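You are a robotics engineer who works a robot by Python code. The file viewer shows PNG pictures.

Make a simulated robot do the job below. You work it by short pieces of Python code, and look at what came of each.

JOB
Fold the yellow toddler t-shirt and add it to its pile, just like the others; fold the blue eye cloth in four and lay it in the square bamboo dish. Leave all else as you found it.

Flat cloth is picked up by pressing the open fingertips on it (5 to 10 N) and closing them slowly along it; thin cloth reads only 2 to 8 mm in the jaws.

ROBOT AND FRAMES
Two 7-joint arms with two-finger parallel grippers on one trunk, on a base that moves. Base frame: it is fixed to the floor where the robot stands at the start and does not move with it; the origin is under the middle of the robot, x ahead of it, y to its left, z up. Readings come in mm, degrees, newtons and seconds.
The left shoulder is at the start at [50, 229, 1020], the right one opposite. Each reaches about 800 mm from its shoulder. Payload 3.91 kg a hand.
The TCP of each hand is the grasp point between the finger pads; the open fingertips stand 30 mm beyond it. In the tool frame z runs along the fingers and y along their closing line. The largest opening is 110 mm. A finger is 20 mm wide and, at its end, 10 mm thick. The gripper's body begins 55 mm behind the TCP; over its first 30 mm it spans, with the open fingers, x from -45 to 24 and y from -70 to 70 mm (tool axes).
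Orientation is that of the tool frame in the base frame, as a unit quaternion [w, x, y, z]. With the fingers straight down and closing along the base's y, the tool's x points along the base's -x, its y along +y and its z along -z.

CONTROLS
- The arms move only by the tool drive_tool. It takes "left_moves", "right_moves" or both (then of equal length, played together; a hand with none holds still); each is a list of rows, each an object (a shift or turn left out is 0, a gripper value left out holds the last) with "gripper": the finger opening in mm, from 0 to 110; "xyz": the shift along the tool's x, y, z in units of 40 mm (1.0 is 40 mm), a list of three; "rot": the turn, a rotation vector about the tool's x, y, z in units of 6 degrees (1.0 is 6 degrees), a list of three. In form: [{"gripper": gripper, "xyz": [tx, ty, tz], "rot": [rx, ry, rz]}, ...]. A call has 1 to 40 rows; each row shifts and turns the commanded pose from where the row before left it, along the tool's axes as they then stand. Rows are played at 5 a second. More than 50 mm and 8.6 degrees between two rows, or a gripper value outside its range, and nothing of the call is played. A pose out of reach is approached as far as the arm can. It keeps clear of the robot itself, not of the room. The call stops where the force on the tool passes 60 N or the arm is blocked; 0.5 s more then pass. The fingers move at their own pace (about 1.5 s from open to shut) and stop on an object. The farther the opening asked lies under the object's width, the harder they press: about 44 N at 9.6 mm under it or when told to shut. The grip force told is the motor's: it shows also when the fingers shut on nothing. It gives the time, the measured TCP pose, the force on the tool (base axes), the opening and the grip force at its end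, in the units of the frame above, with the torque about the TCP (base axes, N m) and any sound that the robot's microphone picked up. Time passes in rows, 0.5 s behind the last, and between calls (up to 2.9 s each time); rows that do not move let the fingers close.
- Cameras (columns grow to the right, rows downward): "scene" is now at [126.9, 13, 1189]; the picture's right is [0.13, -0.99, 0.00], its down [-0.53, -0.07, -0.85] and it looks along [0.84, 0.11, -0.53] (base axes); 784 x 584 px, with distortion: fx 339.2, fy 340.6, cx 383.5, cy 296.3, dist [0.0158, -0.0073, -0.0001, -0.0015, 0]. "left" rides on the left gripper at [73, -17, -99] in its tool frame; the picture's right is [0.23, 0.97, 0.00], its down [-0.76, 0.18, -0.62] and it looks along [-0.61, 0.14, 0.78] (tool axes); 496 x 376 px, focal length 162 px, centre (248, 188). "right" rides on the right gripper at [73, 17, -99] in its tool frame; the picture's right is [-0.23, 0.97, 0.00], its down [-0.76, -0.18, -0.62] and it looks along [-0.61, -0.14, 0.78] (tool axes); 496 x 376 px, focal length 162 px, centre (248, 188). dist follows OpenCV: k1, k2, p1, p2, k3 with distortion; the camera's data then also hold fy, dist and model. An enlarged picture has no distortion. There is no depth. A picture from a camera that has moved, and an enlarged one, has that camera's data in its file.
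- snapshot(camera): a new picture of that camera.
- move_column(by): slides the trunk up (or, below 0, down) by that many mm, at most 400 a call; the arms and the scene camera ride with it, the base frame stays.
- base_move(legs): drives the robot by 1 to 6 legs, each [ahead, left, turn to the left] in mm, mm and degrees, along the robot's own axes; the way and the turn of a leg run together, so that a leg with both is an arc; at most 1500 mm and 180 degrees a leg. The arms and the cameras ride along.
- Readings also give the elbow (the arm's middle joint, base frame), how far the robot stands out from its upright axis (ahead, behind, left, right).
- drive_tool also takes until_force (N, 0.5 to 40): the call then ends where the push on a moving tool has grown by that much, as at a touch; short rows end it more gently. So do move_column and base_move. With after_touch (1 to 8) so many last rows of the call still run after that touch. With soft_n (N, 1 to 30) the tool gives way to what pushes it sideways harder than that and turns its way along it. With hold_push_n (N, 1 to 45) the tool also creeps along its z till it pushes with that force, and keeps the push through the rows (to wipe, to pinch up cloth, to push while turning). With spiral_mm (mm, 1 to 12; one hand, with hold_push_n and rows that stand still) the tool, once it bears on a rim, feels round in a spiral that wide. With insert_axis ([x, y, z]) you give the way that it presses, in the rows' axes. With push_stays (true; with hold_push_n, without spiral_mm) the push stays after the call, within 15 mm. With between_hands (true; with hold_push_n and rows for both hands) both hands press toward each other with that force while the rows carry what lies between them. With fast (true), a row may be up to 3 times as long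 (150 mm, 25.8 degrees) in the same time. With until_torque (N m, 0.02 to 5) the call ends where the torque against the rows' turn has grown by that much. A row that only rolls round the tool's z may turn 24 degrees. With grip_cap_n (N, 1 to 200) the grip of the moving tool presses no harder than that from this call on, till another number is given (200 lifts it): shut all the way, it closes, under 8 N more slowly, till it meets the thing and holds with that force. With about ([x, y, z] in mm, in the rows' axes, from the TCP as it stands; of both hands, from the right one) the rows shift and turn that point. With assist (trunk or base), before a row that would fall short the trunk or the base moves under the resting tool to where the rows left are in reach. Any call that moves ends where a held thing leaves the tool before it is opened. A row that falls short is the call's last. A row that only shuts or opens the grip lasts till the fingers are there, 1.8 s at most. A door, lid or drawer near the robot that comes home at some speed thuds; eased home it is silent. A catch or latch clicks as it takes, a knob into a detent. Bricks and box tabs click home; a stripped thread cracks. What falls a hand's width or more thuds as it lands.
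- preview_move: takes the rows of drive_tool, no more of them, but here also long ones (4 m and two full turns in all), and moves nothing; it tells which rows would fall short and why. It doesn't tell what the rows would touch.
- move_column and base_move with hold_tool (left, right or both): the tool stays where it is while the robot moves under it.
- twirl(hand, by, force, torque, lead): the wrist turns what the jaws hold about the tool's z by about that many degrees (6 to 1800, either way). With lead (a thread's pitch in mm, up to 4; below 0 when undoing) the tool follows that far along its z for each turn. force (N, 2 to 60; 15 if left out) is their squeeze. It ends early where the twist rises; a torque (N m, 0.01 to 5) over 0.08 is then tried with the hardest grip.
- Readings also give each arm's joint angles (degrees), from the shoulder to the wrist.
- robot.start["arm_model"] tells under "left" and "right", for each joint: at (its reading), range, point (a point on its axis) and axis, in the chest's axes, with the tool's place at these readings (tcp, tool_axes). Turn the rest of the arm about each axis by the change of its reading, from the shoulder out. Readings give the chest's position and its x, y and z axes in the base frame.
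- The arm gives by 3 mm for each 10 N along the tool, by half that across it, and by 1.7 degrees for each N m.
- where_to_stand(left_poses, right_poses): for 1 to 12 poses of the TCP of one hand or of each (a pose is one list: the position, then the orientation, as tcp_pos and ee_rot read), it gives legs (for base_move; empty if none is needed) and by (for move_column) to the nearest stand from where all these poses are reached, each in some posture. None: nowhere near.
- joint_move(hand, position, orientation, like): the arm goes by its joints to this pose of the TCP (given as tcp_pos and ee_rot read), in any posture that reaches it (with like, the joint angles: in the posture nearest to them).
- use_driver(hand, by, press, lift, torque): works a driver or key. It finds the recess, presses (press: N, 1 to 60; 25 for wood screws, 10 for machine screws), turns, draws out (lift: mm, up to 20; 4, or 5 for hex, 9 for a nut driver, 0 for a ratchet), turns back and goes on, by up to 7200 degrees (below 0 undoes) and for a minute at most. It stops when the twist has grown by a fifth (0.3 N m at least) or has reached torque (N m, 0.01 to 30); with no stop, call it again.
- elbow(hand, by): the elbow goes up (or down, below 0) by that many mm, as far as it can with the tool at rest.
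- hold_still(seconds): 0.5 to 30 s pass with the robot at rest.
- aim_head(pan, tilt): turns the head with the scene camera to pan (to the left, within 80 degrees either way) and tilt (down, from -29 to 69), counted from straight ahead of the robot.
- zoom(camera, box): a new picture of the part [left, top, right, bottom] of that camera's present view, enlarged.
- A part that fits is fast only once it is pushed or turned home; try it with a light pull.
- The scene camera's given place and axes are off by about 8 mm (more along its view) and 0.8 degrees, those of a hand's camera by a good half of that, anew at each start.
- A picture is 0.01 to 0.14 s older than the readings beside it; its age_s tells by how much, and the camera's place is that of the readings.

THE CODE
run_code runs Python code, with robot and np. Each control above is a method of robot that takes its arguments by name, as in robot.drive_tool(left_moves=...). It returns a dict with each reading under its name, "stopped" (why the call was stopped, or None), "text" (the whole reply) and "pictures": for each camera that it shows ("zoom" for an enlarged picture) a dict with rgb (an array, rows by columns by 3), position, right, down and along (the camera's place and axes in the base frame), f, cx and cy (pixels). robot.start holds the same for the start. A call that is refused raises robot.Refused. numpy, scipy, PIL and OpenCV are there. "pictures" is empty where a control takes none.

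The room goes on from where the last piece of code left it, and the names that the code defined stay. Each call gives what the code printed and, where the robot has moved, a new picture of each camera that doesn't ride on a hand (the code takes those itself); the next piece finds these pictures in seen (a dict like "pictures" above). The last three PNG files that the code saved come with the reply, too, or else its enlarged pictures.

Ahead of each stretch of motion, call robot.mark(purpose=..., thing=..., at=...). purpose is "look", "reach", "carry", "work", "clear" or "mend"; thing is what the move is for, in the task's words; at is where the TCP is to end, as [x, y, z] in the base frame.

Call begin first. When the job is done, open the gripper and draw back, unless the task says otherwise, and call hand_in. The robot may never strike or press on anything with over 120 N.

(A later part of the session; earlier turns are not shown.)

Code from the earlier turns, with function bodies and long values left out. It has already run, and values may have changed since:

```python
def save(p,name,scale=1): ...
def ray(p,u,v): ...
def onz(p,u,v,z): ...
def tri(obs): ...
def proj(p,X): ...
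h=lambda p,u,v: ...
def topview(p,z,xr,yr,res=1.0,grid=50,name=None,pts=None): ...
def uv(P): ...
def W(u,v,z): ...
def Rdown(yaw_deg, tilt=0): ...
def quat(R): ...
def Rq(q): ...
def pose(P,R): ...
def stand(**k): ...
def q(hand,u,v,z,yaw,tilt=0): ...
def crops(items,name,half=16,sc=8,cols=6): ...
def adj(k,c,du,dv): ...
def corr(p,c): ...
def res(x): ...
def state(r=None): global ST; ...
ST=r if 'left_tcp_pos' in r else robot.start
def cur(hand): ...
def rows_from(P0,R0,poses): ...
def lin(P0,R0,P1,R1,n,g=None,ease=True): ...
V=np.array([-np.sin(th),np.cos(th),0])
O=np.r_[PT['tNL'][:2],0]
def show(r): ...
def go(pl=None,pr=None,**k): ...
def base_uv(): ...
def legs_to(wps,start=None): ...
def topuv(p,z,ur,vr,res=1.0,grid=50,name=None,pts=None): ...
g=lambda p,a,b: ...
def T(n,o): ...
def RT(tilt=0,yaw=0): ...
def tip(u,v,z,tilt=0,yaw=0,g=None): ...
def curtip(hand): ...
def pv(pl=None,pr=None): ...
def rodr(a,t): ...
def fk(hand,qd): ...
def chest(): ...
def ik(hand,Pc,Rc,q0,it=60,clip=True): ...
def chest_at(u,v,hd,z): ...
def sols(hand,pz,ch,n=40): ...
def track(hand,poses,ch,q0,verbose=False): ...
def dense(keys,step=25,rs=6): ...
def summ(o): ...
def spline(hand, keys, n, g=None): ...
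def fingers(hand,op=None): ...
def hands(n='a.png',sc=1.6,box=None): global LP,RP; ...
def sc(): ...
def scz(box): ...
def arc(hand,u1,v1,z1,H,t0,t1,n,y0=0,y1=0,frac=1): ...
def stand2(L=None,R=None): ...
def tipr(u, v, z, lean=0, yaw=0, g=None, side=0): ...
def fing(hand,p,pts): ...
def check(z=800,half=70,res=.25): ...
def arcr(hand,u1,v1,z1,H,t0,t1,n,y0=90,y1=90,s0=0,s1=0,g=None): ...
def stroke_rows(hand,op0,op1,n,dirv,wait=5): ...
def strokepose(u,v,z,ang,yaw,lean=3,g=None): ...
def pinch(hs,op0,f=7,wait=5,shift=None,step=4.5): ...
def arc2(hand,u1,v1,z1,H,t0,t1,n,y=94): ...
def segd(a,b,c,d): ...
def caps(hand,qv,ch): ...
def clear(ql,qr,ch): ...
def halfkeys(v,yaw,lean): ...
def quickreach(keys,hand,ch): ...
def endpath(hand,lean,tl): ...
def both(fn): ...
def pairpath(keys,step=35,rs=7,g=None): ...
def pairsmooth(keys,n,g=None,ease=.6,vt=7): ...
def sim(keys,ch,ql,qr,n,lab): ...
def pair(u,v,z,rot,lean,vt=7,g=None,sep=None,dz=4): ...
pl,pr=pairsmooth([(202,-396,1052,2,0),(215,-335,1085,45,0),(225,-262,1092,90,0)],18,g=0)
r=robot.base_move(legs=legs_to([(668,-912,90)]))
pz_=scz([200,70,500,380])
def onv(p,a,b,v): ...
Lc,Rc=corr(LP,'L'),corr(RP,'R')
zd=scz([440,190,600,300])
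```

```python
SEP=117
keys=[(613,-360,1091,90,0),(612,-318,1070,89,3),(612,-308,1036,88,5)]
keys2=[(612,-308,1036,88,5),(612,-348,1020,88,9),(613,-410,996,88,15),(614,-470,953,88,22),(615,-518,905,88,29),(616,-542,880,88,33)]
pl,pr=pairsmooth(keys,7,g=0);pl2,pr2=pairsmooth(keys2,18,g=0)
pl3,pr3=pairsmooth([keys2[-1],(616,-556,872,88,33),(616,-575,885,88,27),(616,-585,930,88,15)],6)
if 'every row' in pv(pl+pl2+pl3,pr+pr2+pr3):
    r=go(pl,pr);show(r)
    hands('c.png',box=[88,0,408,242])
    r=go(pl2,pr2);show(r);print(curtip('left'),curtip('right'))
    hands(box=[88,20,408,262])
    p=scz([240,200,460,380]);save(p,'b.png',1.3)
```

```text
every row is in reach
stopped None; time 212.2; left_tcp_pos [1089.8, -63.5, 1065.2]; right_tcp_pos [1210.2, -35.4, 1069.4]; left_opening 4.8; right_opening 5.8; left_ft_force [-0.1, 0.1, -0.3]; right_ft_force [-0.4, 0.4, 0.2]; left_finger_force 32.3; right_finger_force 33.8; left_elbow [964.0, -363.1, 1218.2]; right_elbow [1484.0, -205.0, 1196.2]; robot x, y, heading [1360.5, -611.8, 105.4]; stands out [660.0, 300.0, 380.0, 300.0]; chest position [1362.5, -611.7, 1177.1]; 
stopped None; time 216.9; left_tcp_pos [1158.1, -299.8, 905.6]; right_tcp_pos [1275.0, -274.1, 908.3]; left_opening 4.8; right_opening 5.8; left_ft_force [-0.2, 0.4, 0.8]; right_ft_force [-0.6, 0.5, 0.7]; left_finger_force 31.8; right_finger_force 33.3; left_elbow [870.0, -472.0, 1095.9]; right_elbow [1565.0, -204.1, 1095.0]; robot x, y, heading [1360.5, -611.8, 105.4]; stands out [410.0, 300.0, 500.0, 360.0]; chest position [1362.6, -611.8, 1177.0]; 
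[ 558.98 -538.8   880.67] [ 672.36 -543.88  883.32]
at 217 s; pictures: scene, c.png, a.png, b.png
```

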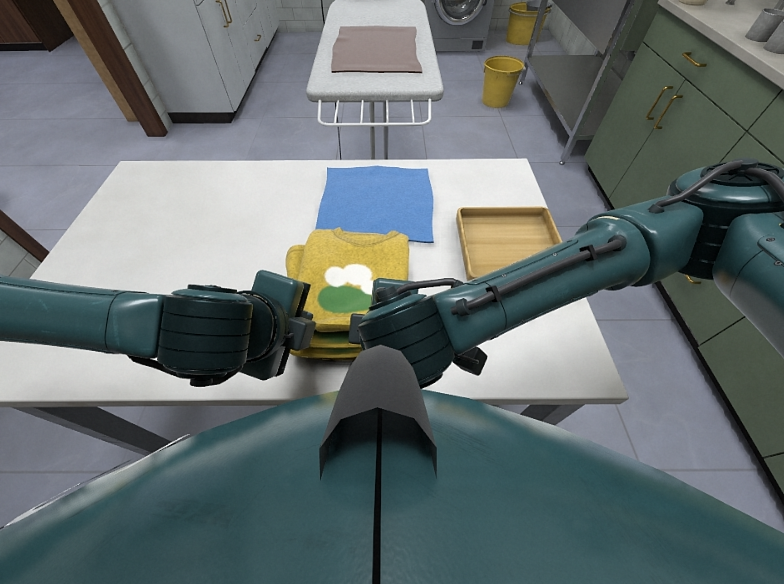

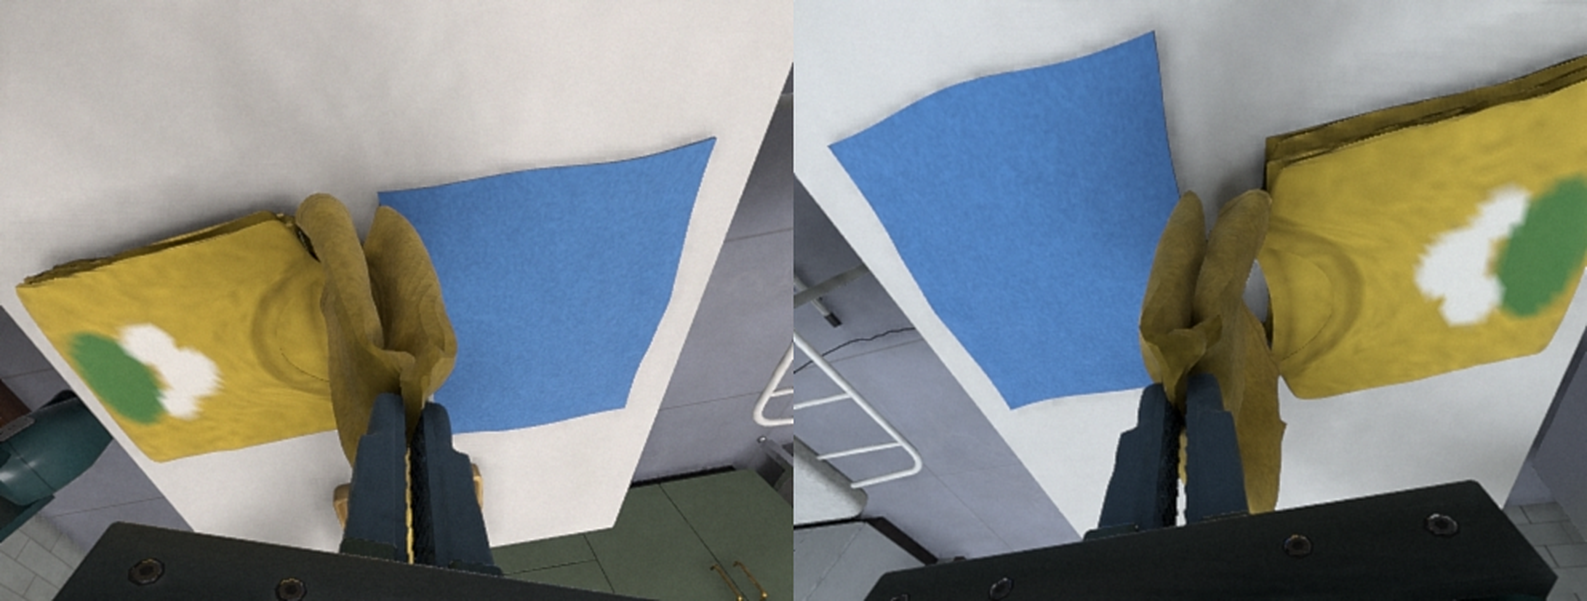

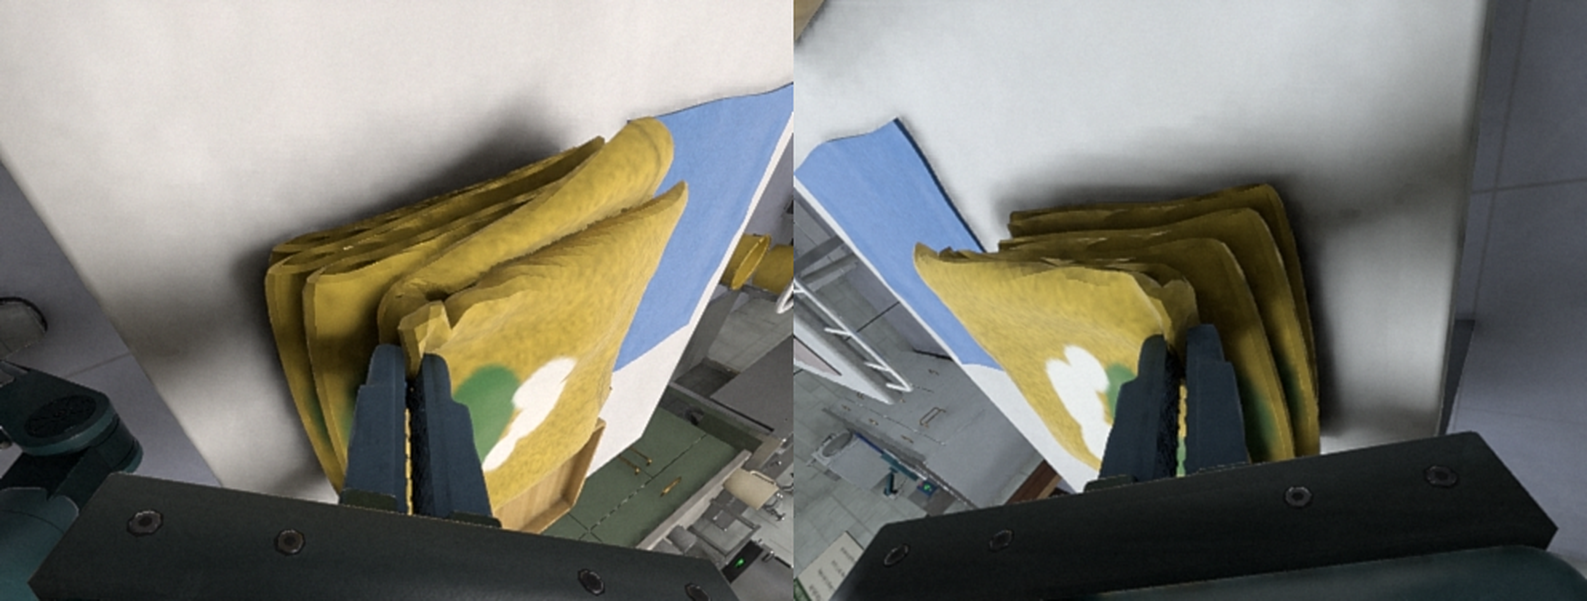

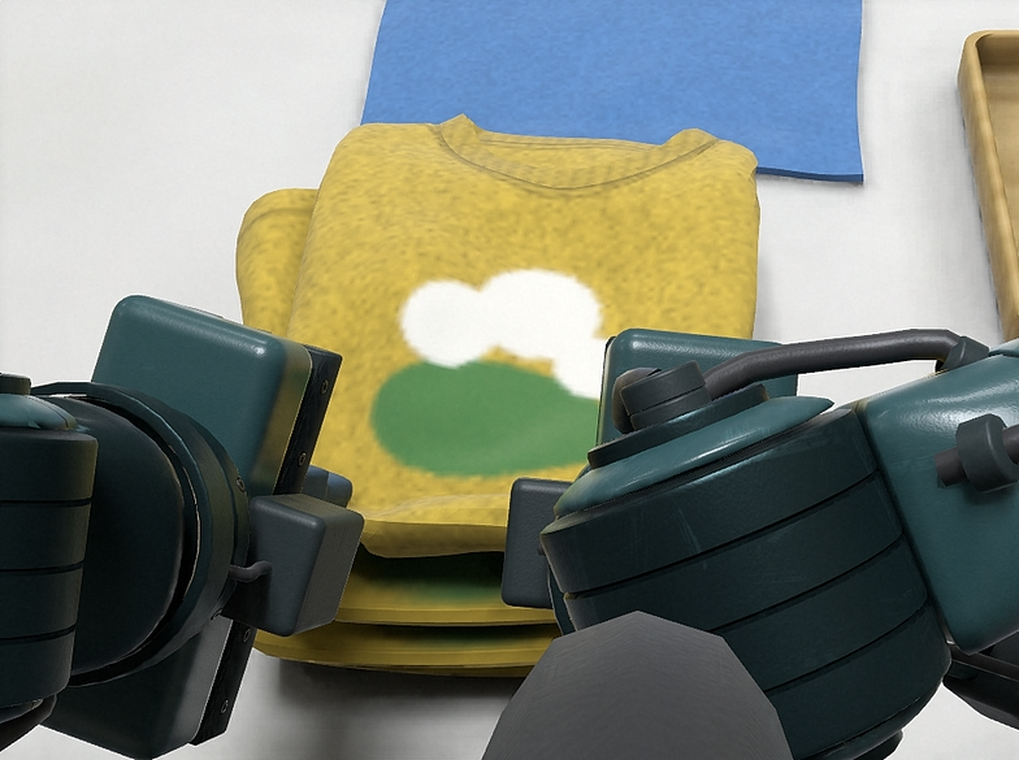

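```python
Lc,Rc=corr(LP,'L'),corr(RP,'R');k=1.3
T('shoulder L',[(p,358/k,126/k),(Lc,684/1.6,182/1.6)]);T('hem L',[(p,262/k,195/k),(Lc,658/1.6,122/1.6)])
T('shoulder R',[(p,752/k,152/k),(Rc,(920-794)/1.6,245/1.6)])
T('white top',[(p,530/k,270/k),(Lc,565/1.6,357/1.6),(Rc,(1052-794)/1.6,355/1.6)])
for n,(a,b) in dict(cL=(463,115),cR=(695,129),shL=(340,140),shR=(757,165),sideL=(292,320),sideR=(755,320),hem=(238,250),spine=(440,522)).items(): print(n,uv(onz(p,a/k,b/k,880)))
topuv(p,878,(470,750),(-620,-300),0.4,20,'top.png');
```

```text
shoulder L [ 544.36 -338.35  862.11] [4.5, 4.5]
hem L [ 510.01 -380.16  862.02] [5.6, 5.6]
shoulder R [ 713.58 -344.78  857.54] [2.0, 2.0]
white top [ 628.93 -408.79  858.6 ] [10.3, 2.5, 8.7]
cL [ 589.7  -345.79  880.  ]
cR [ 686.65 -355.2   880.  ]
shL [ 539.9 -360.1  880. ]
shR [ 711.41 -376.32  880.  ]
sideL [ 533.91 -455.67  880.  ]
sideR [ 707.19 -457.11  880.  ]
hem [ 507.74 -420.45  880.  ]
spine [ 596.95 -544.09  880.  ]
at 217 s; pictures: top.png
```

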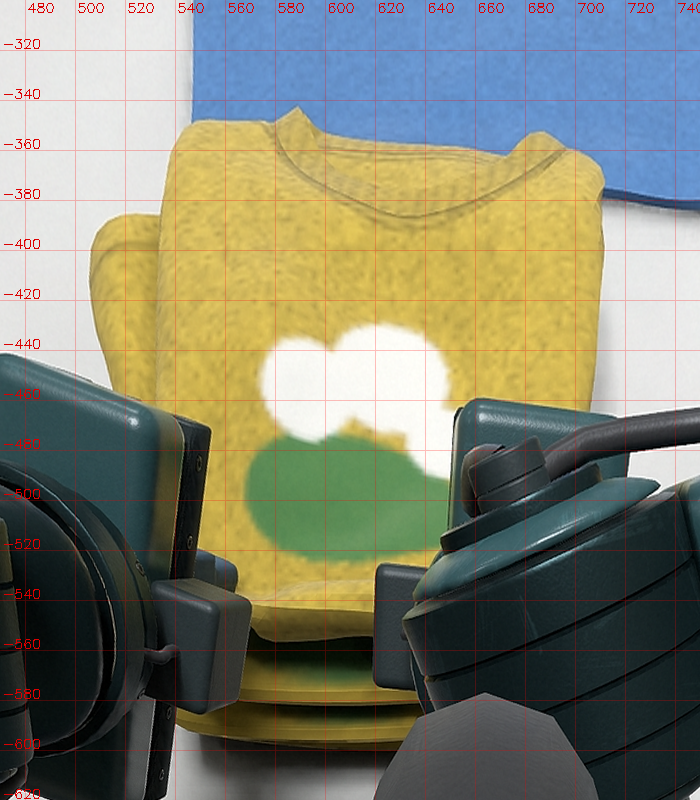

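```python
pl,pr=pairsmooth([(616,-542,880,88,33),(612,-558,873,89,33)],4,g=0)
def rel(u,v,z,ln,g,sep=117): return pair(u,v,z,89,ln,g=g,sep=sep)
seq=[rel(612,-559,874,33,12),rel(612,-561,877,32,19),rel(612,-568,881,30,24),rel(612,-579,889,27,None),rel(612,-588,904,22,None,125),rel(612,-590,927,16,None,150),rel(612,-580,952,10,None,200),rel(612,-560,972,5,None,260),rel(612,-540,982,2,None,320),rel(612,-528,985,0,None,360)]
pl2=[x[0] for x in seq];pr2=[x[1] for x in seq]
if 'every row' in pv(pl+pl2,pr+pr2):
    r=go(pl,pr);show(r)
    robot.mark(purpose='clear',thing='folded yellow t-shirt on its pile',at=list(pr2[-1][0]))
    r=go(pl2,pr2);show(r);print(curtip('left'),curtip('right'))
    hands(box=[88,0,408,242])
    p=scz([240,200,460,380]);save(p,'b.png',1.3);topuv(p,870,(470,750),(-620,-300),0.4,20,'top.png')
```

```text
left hand would fall short: row 8, 9 (row 8: joint 4 at its end (1 is at the shoulder); short by 8.0 mm and 1.0 degrees; another posture of the arm reaches the last pose; with assist the robot looks for a place from which the rows are in reach)
at 217 s; pictures: scene
```

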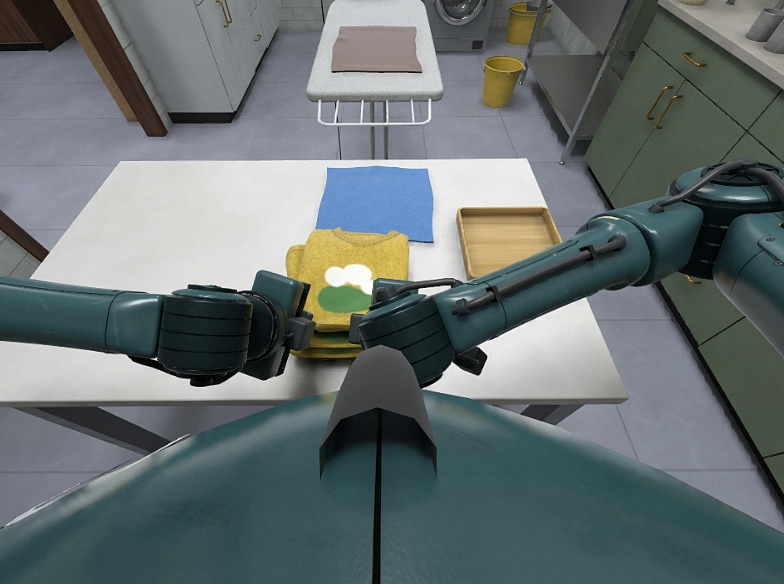

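```python
seq=[rel(612,-559,874,32,12),rel(612,-561,877,29,19),rel(612,-567,881,25,24),rel(612,-576,889,20,None),rel(612,-582,904,14,None,125),rel(612,-580,927,9,None,150),rel(612,-566,952,5,None,200),rel(612,-546,972,2,None,260),rel(612,-526,982,0,None,320),rel(612,-514,985,0,None,360)]
pl2=[x[0] for x in seq];pr2=[x[1] for x in seq]
if 'every row' in pv(pl+pl2,pr+pr2):
    r=go(pl,pr);show(r)
    robot.mark(purpose='clear',thing='folded yellow t-shirt on its pile',at=list(pr2[-1][0]))
    r=go(pl2,pr2);show(r);print(curtip('left'),curtip('right'))
    hands(box=[88,60,408,302])
    p=scz([240,200,460,380]);save(p,'b.png',1.3);topuv(p,870,(470,750),(-620,-300),0.4,20,'top.png')
```

```text
every row is in reach
stopped None; time 218.2; left_tcp_pos [1157.4, -318.3, 898.6]; right_tcp_pos [1278.1, -289.2, 902.3]; left_opening 4.8; right_opening 5.8; left_ft_force [0.6, 1.0, 2.5]; right_ft_force [-0.3, 0.8, 1.3]; left_finger_force 32.2; right_finger_force 32.9; left_elbow [870.0, -489.9, 1067.0]; right_elbow [1560.9, -204.9, 1088.9]; robot x, y, heading [1360.5, -611.8, 105.4]; stands out [410.0, 300.0, 500.0, 360.0]; chest position [1362.6, -611.8, 1177.3]; 
stopped None; time 220.8; left_tcp_pos [1024.1, -289.6, 1014.0]; right_tcp_pos [1380.2, -200.5, 1018.6]; left_opening 23.8; right_opening 23.5; left_ft_force [0.2, 0.1, 0.0]; right_ft_force [-0.3, 0.4, 0.6]; left_finger_force 0.1; right_finger_force 0.1; left_elbow [830.9, -537.1, 1152.9]; right_elbow [1697.2, -221.0, 1149.0]; robot x, y, heading [1360.5, -611.8, 105.4]; stands out [460.0, 300.0, 560.0, 490.0]; chest position [1362.5, -611.8, 1177.5]; 
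[ 431.98 -511.07  984.23] [ 791.69 -516.2   988.83]
at 221 s; pictures: scene, a.png, b.png, top.png
```

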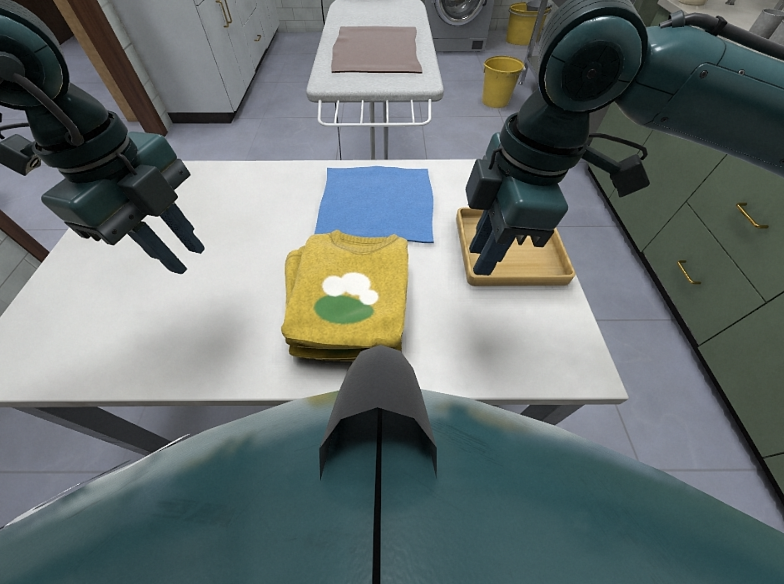

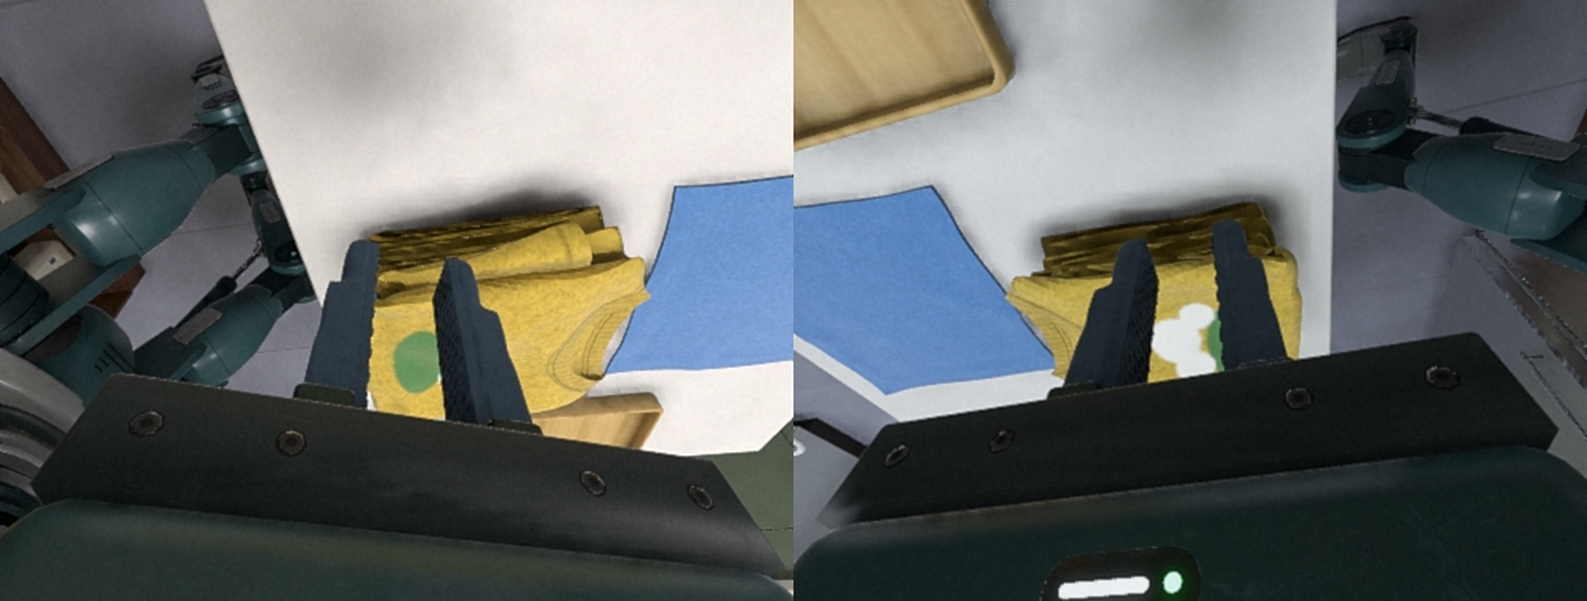

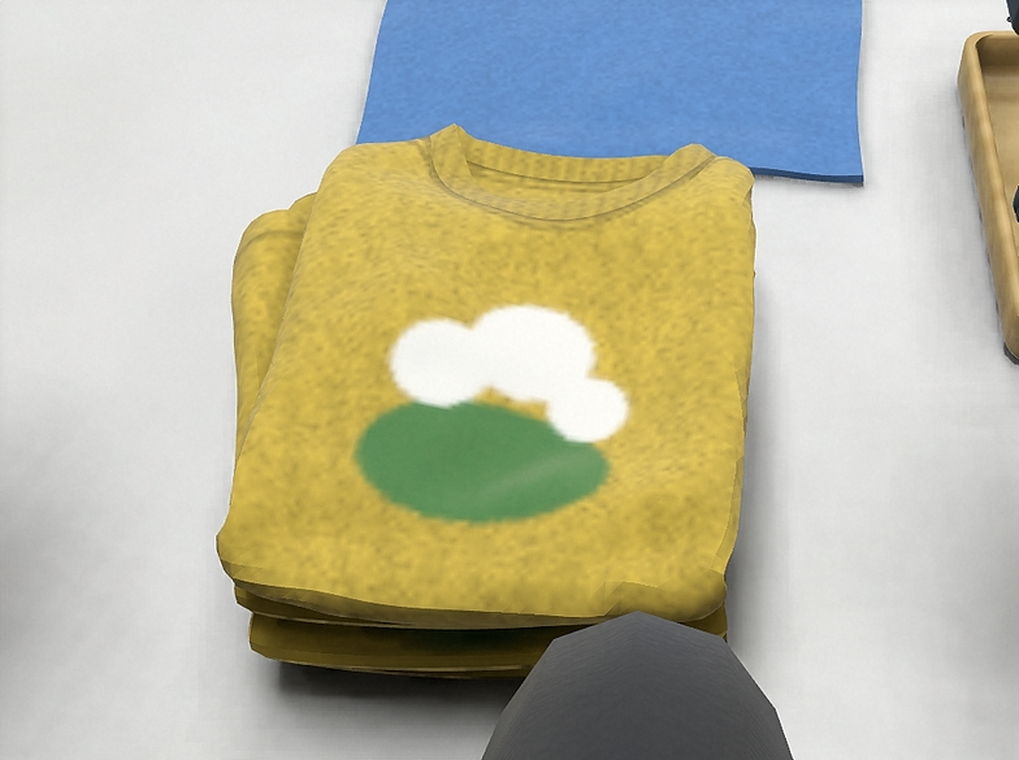

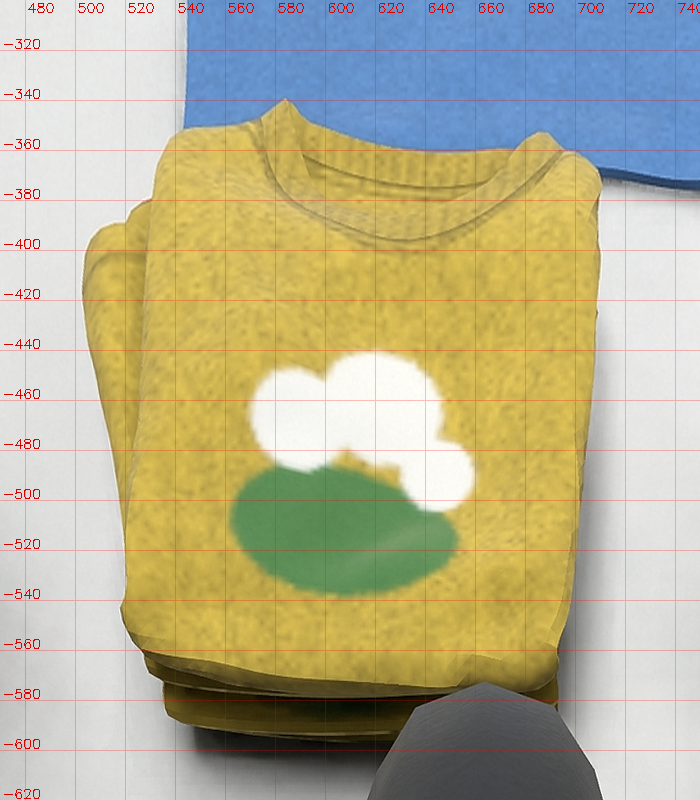

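```python
a=corr(robot.zoom(camera='left',box=[228,130,368,236])['pictures']['zoom'],'L');b=corr(robot.zoom(camera='right',box=[165,128,305,234])['pictures']['zoom'],'R')
save(a,'a.png',2.4);save(b,'b.png',2.4)
Lc,Rc=corr(LP,'L'),corr(RP,'R')
T('collar L tip',[(p,455/k,123/k),(Lc,651/1.6,296/1.6)]);T('collar R tip',[(p,697/k,144/k),(Rc,(1005-794)/1.6,293/1.6)])
T('shoulder L',[(p,348/k,147/k),(Lc,641/1.6,259/1.6)]);T('shoulder R',[(p,750/k,172/k),(Rc,(1016-794)/1.6,278/1.6)])
T('neck front',[(p,560/k,222/k),(Lc,548/1.6,362/1.6)])
T('white right blob',[(p,588/k,410/k),(Rc,(1196-794)/1.6,319/1.6)])
T('green',[(p,480/k,462/k),(Lc,417/1.6,362/1.6)])
T('hem corner',[(p,255/k,218/k),(Lc,580/1.6,228/1.6)])
```

```text
collar L tip [ 583.18 -332.13  863.62] [0.3, 0.3]
collar R tip [ 688.51 -334.27  850.46] [1.0, 1.0]
shoulder L [ 539.89 -352.7   868.48] [0.6, 0.6]
shoulder R [ 709.86 -361.9   862.46] [0.3, 0.3]
neck front [ 632.62 -410.76  883.56] [0.8, 0.8]
white right blob [ 644.31 -491.79  876.53] [2.9, 2.9]
green [ 609.87 -524.16  887.36] [0.2, 0.2]
hem corner [ 507.3  -398.98  870.6 ] [3.6, 3.6]
at 221 s; pictures: a.png, b.png
```

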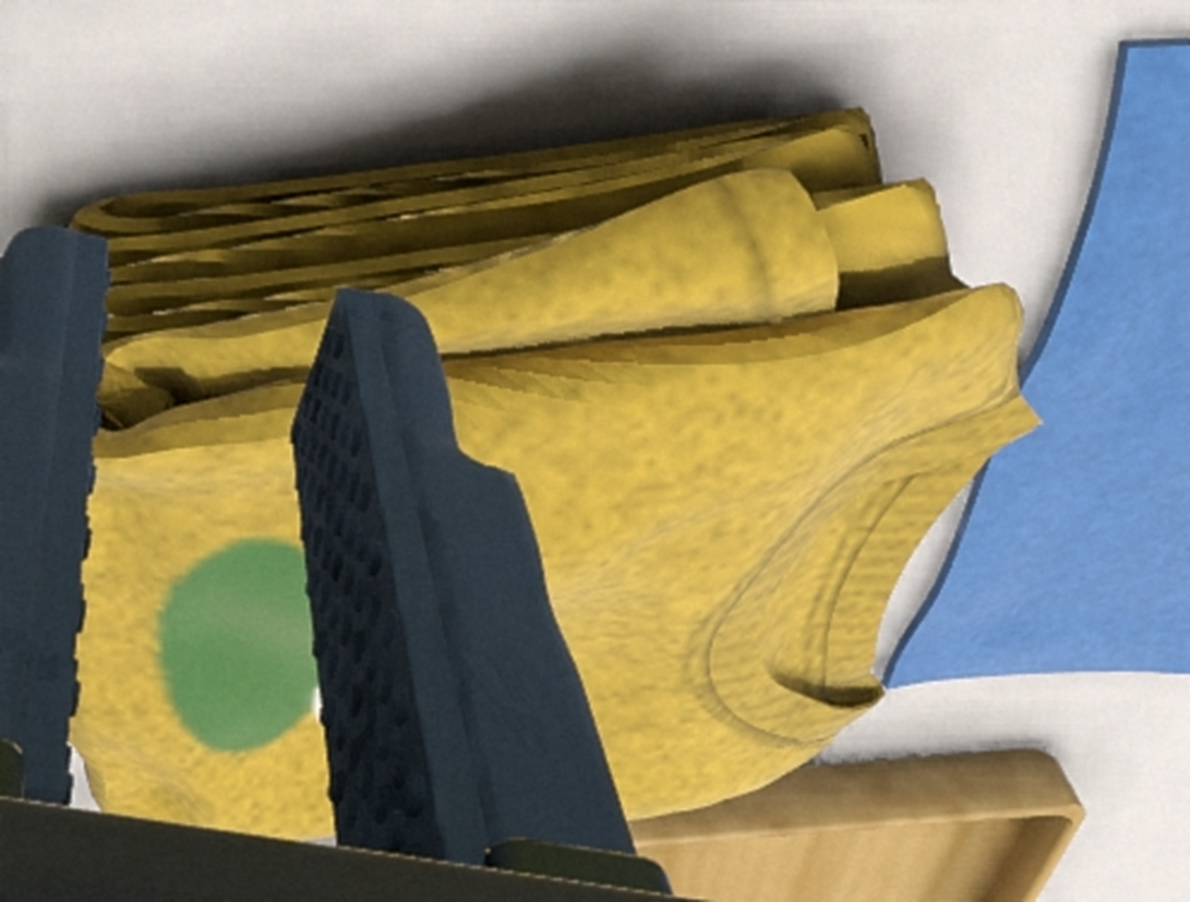

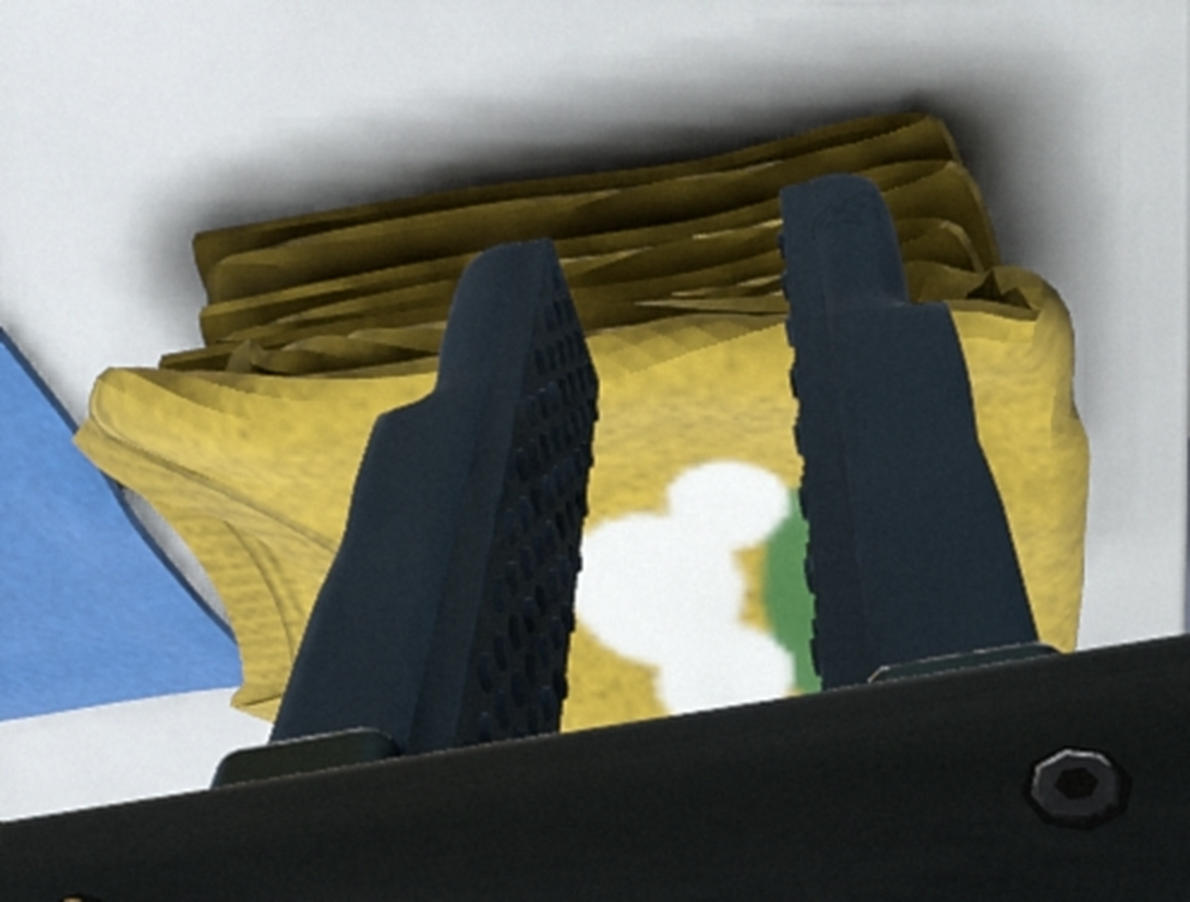

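```python
def sq(ul,ur,z,g=None,tl=14): return tipr(ul,-428,z,0,255,g,tl),tipr(ur,-410,z+6,0,88,g,-tl)
a1,b1=sq(470,745,900);a2,b2=sq(492,729,857)
pl=spline('left',[a1,a2],8,g=40);pr=spline('right',[b1,b2],8,g=40)
a3,b3=sq(523,700,857);pl2=lin(*a2[:2],*a3[:2],7);pr2=lin(*b2[:2],*b3[:2],7)
a4,b4=sq(488,733,861);a5,b5=sq(455,765,930,tl=8)
pl3=lin(*a3[:2],*a4[:2],3)+lin(*a4[:2],*a5[:2],4);pr3=lin(*b3[:2],*b4[:2],3)+lin(*b4[:2],*b5[:2],4)
if 'every row' in pv(pl+pl2+pl3,pr+pr2+pr3):
    robot.mark(purpose='work',thing='square the folded yellow t-shirt on its pile',at=list(a3[0]))
    r=go(pl,pr);show(r)
    hands('c.png',box=[108,60,388,272])
    r=go(pl2,pr2);show(r);print(curtip('left'),curtip('right'))
    hands(box=[108,60,388,272])
    p=scz([240,200,460,380]);save(p,'b.png',1.3)
```

```text
every row is in reach
stopped None; time 223.0; left_tcp_pos [1057.3, -195.2, 886.3]; right_tcp_pos [1295.4, -113.0, 891.0]; left_opening 39.8; right_opening 39.4; left_ft_force [-0.3, 0.3, 0.0]; right_ft_force [-0.3, 0.7, 0.4]; left_finger_force 0.2; right_finger_force 0.1; left_elbow [871.0, -470.9, 1094.1]; right_elbow [1618.9, -210.0, 1087.0]; robot x, y, heading [1360.5, -611.8, 105.4]; stands out [550.0, 300.0, 510.0, 420.0]; chest position [1362.6, -611.6, 1178.0]; 
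stopped None; time 224.8; left_tcp_pos [1086.1, -186.6, 886.6]; right_tcp_pos [1268.4, -120.8, 893.1]; left_opening 39.8; right_opening 39.4; left_ft_force [-1.3, -0.4, 1.6]; right_ft_force [0.4, 0.4, 1.1]; left_finger_force 0.1; right_finger_force 0.3; left_elbow [883.9, -454.0, 1089.9]; right_elbow [1596.9, -208.0, 1085.0]; robot x, y, heading [1360.5, -611.8, 105.4]; stands out [550.0, 300.0, 490.0, 400.0]; chest position [1362.5, -611.8, 1178.0]; 
[ 522.09 -427.12  857.51] [ 700.46 -410.42  864.02]
at 225 s; pictures: scene, c.png, a.png, b.png
```

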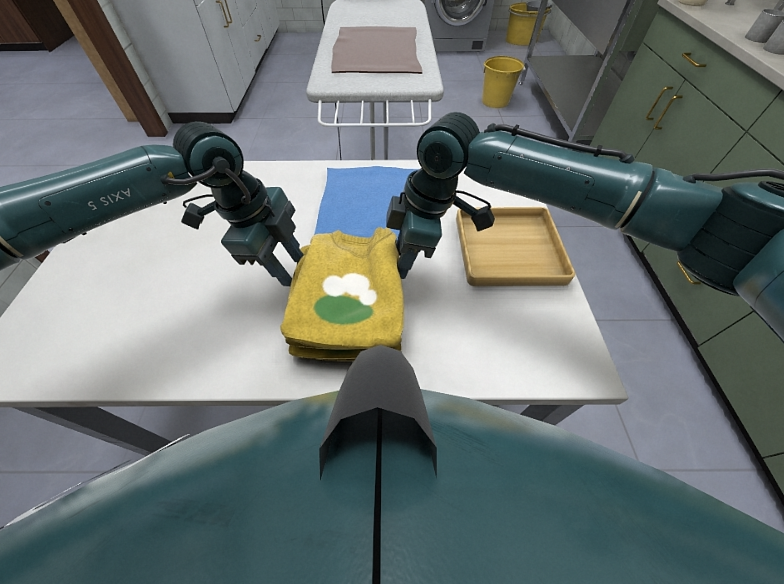

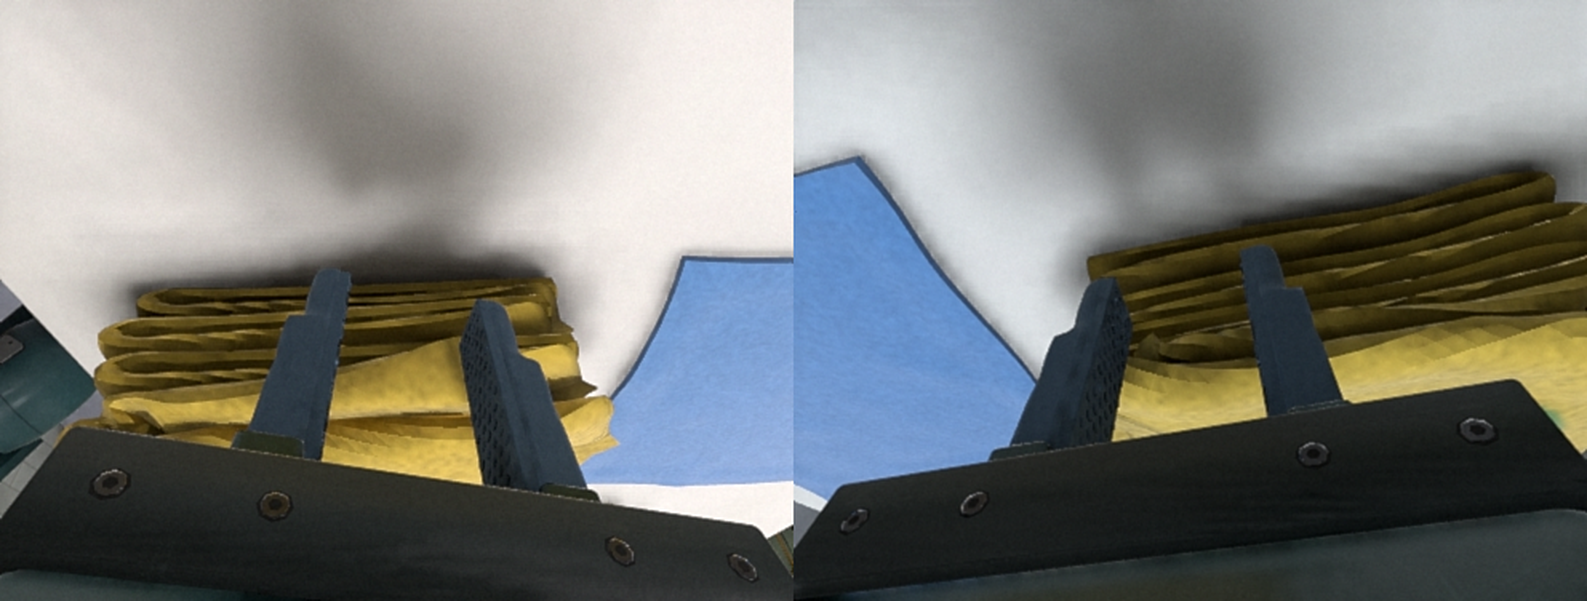

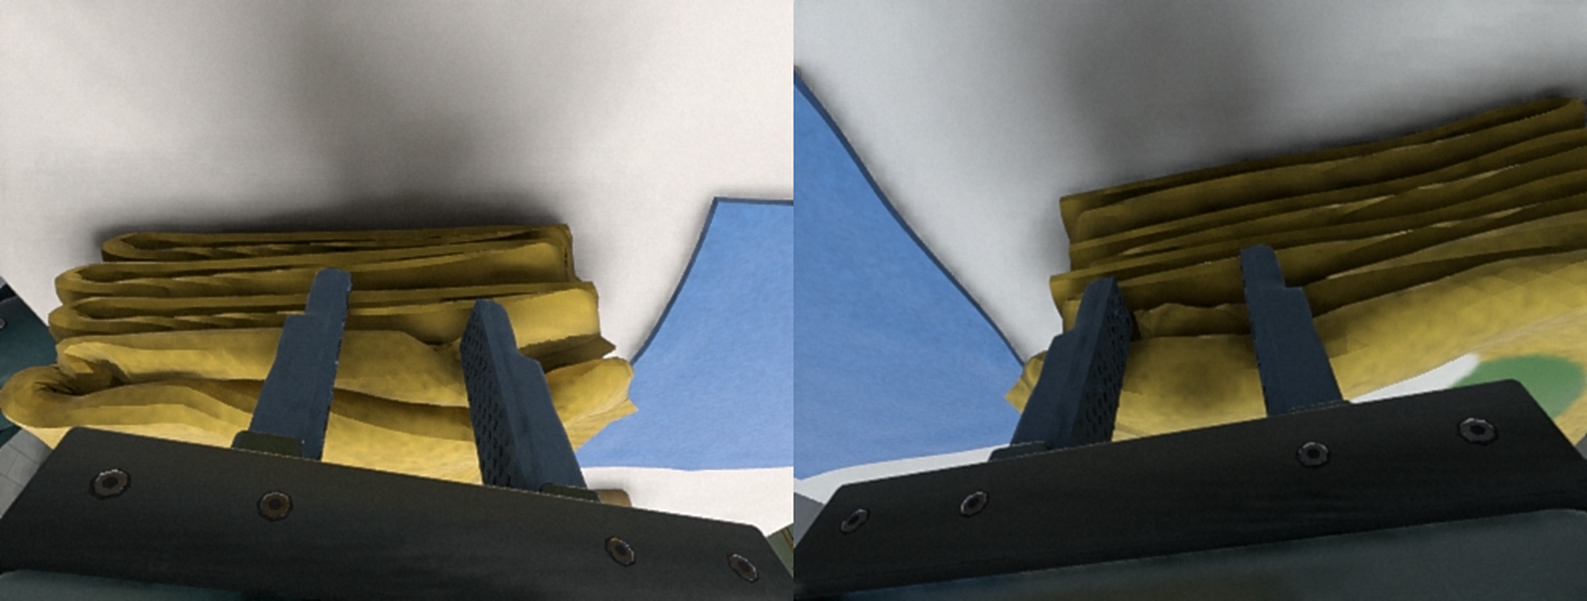

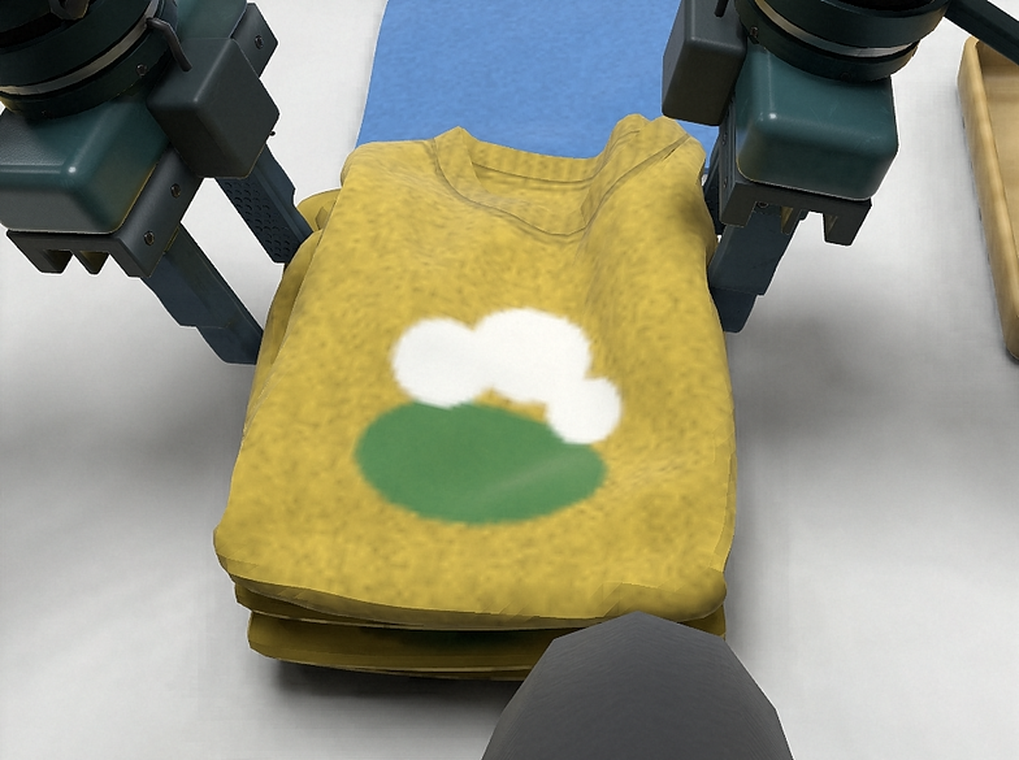

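```python
robot.mark(purpose='clear',thing='folded yellow t-shirt on its pile',at=list(a5[0]))
r=go(pl3,pr3);show(r)
hands(box=[108,60,388,272])
p=scz([240,200,460,380]);save(p,'b.png',1.3);topuv(p,875,(470,750),(-620,-300),0.4,20,'top.png');
```

```text
stopped None; time 226.7; left_tcp_pos [1025.7, -203.5, 960.0]; right_tcp_pos [1327.5, -104.5, 965.6]; left_opening 39.8; right_opening 39.4; left_ft_force [-0.4, 0.3, -0.1]; right_ft_force [-0.5, 0.3, 0.4]; left_finger_force 0.0; right_finger_force 0.1; left_elbow [860.1, -476.1, 1127.1]; right_elbow [1634.0, -202.9, 1129.2]; robot x, y, heading [1360.5, -611.8, 105.4]; stands out [550.0, 300.0, 520.0, 430.0]; chest position [1362.6, -611.7, 1176.4];
at 227 s; pictures: scene, a.png, b.png, top.png
```

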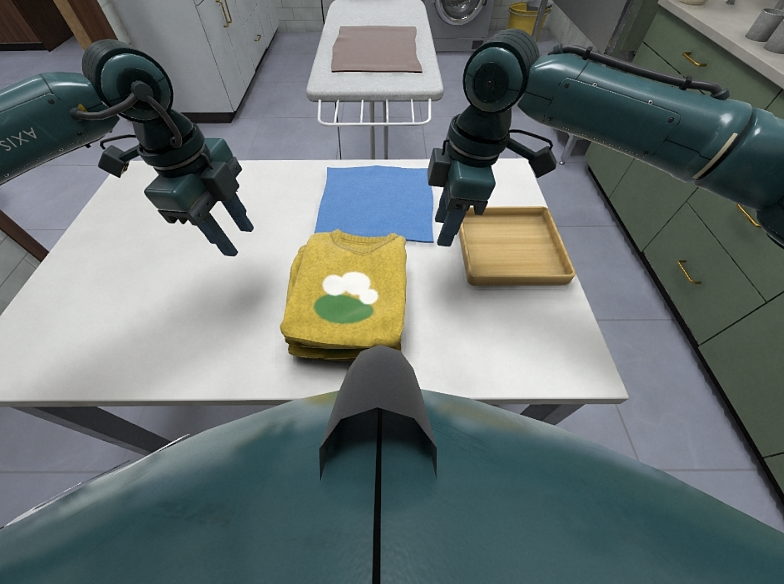

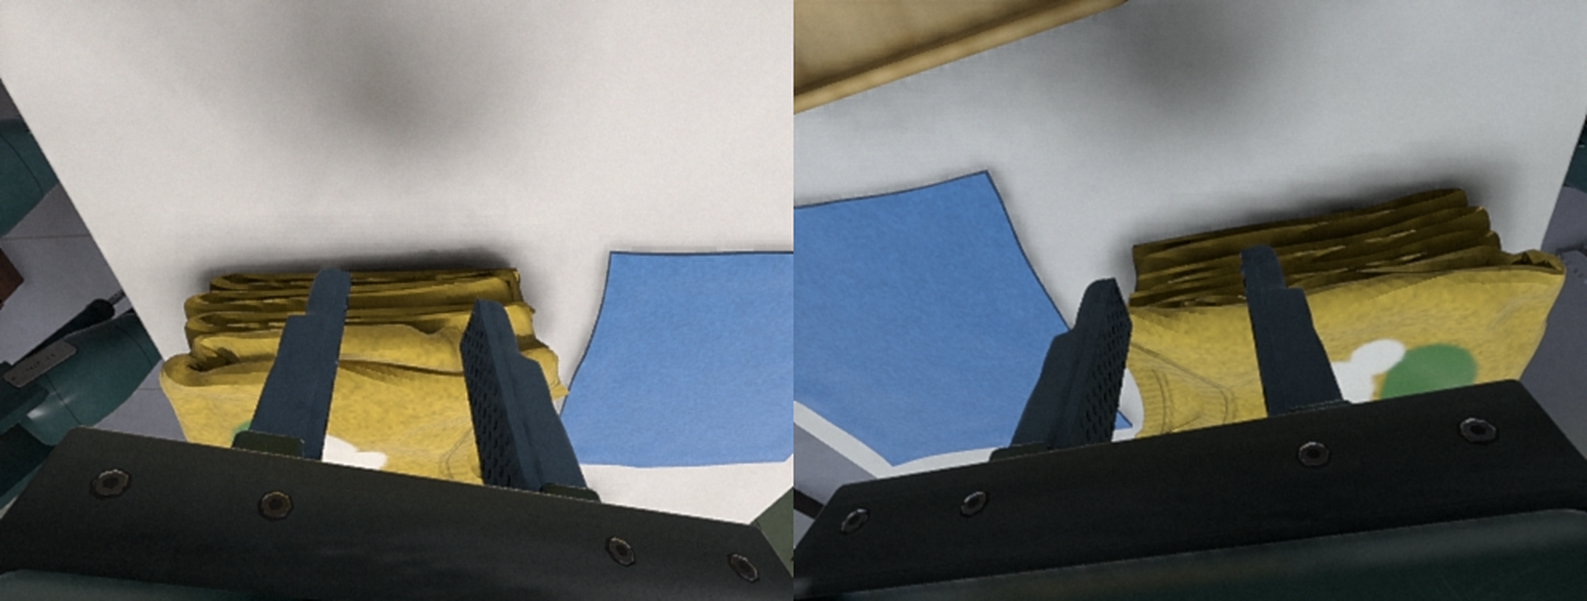

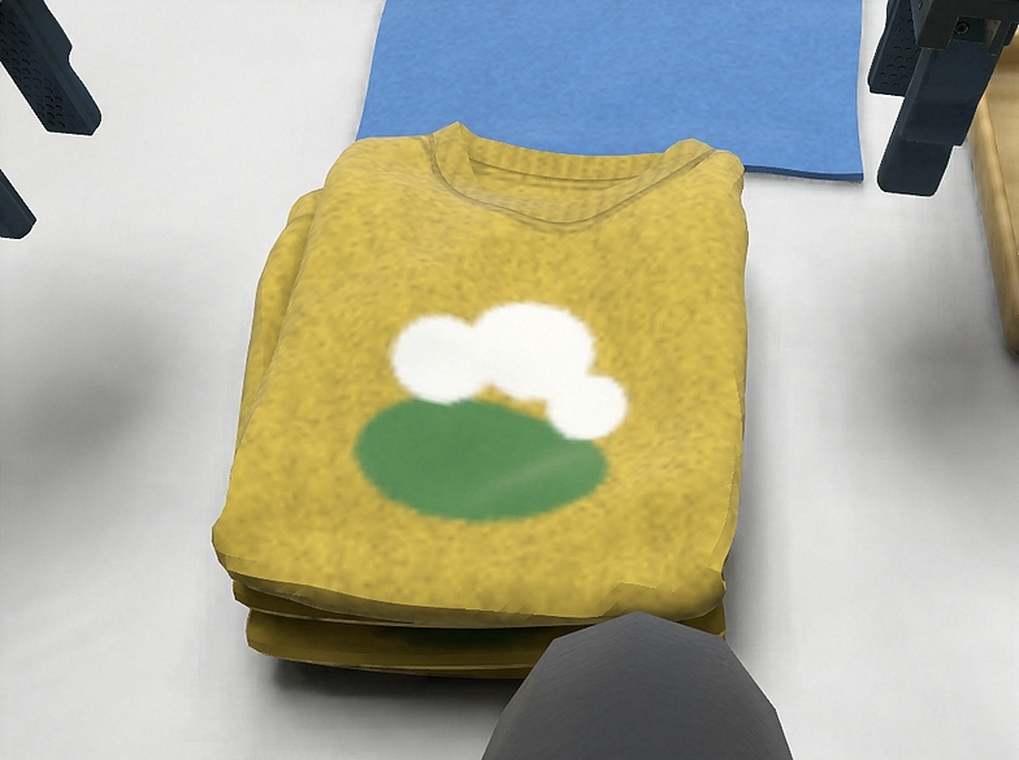

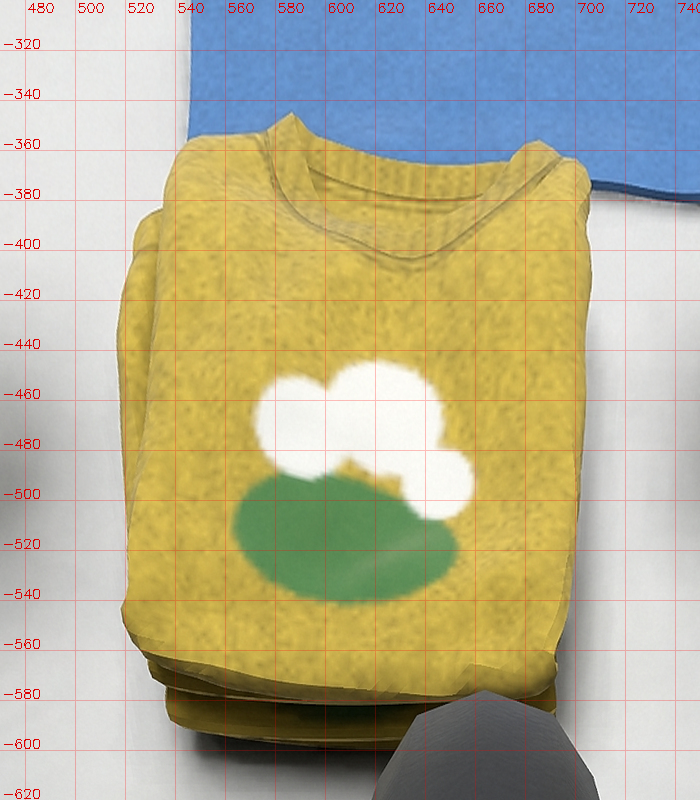

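```python
p=sc()
save(p,'scene.png',1.5)
```

```text
at 227 s; pictures: scene.png
```

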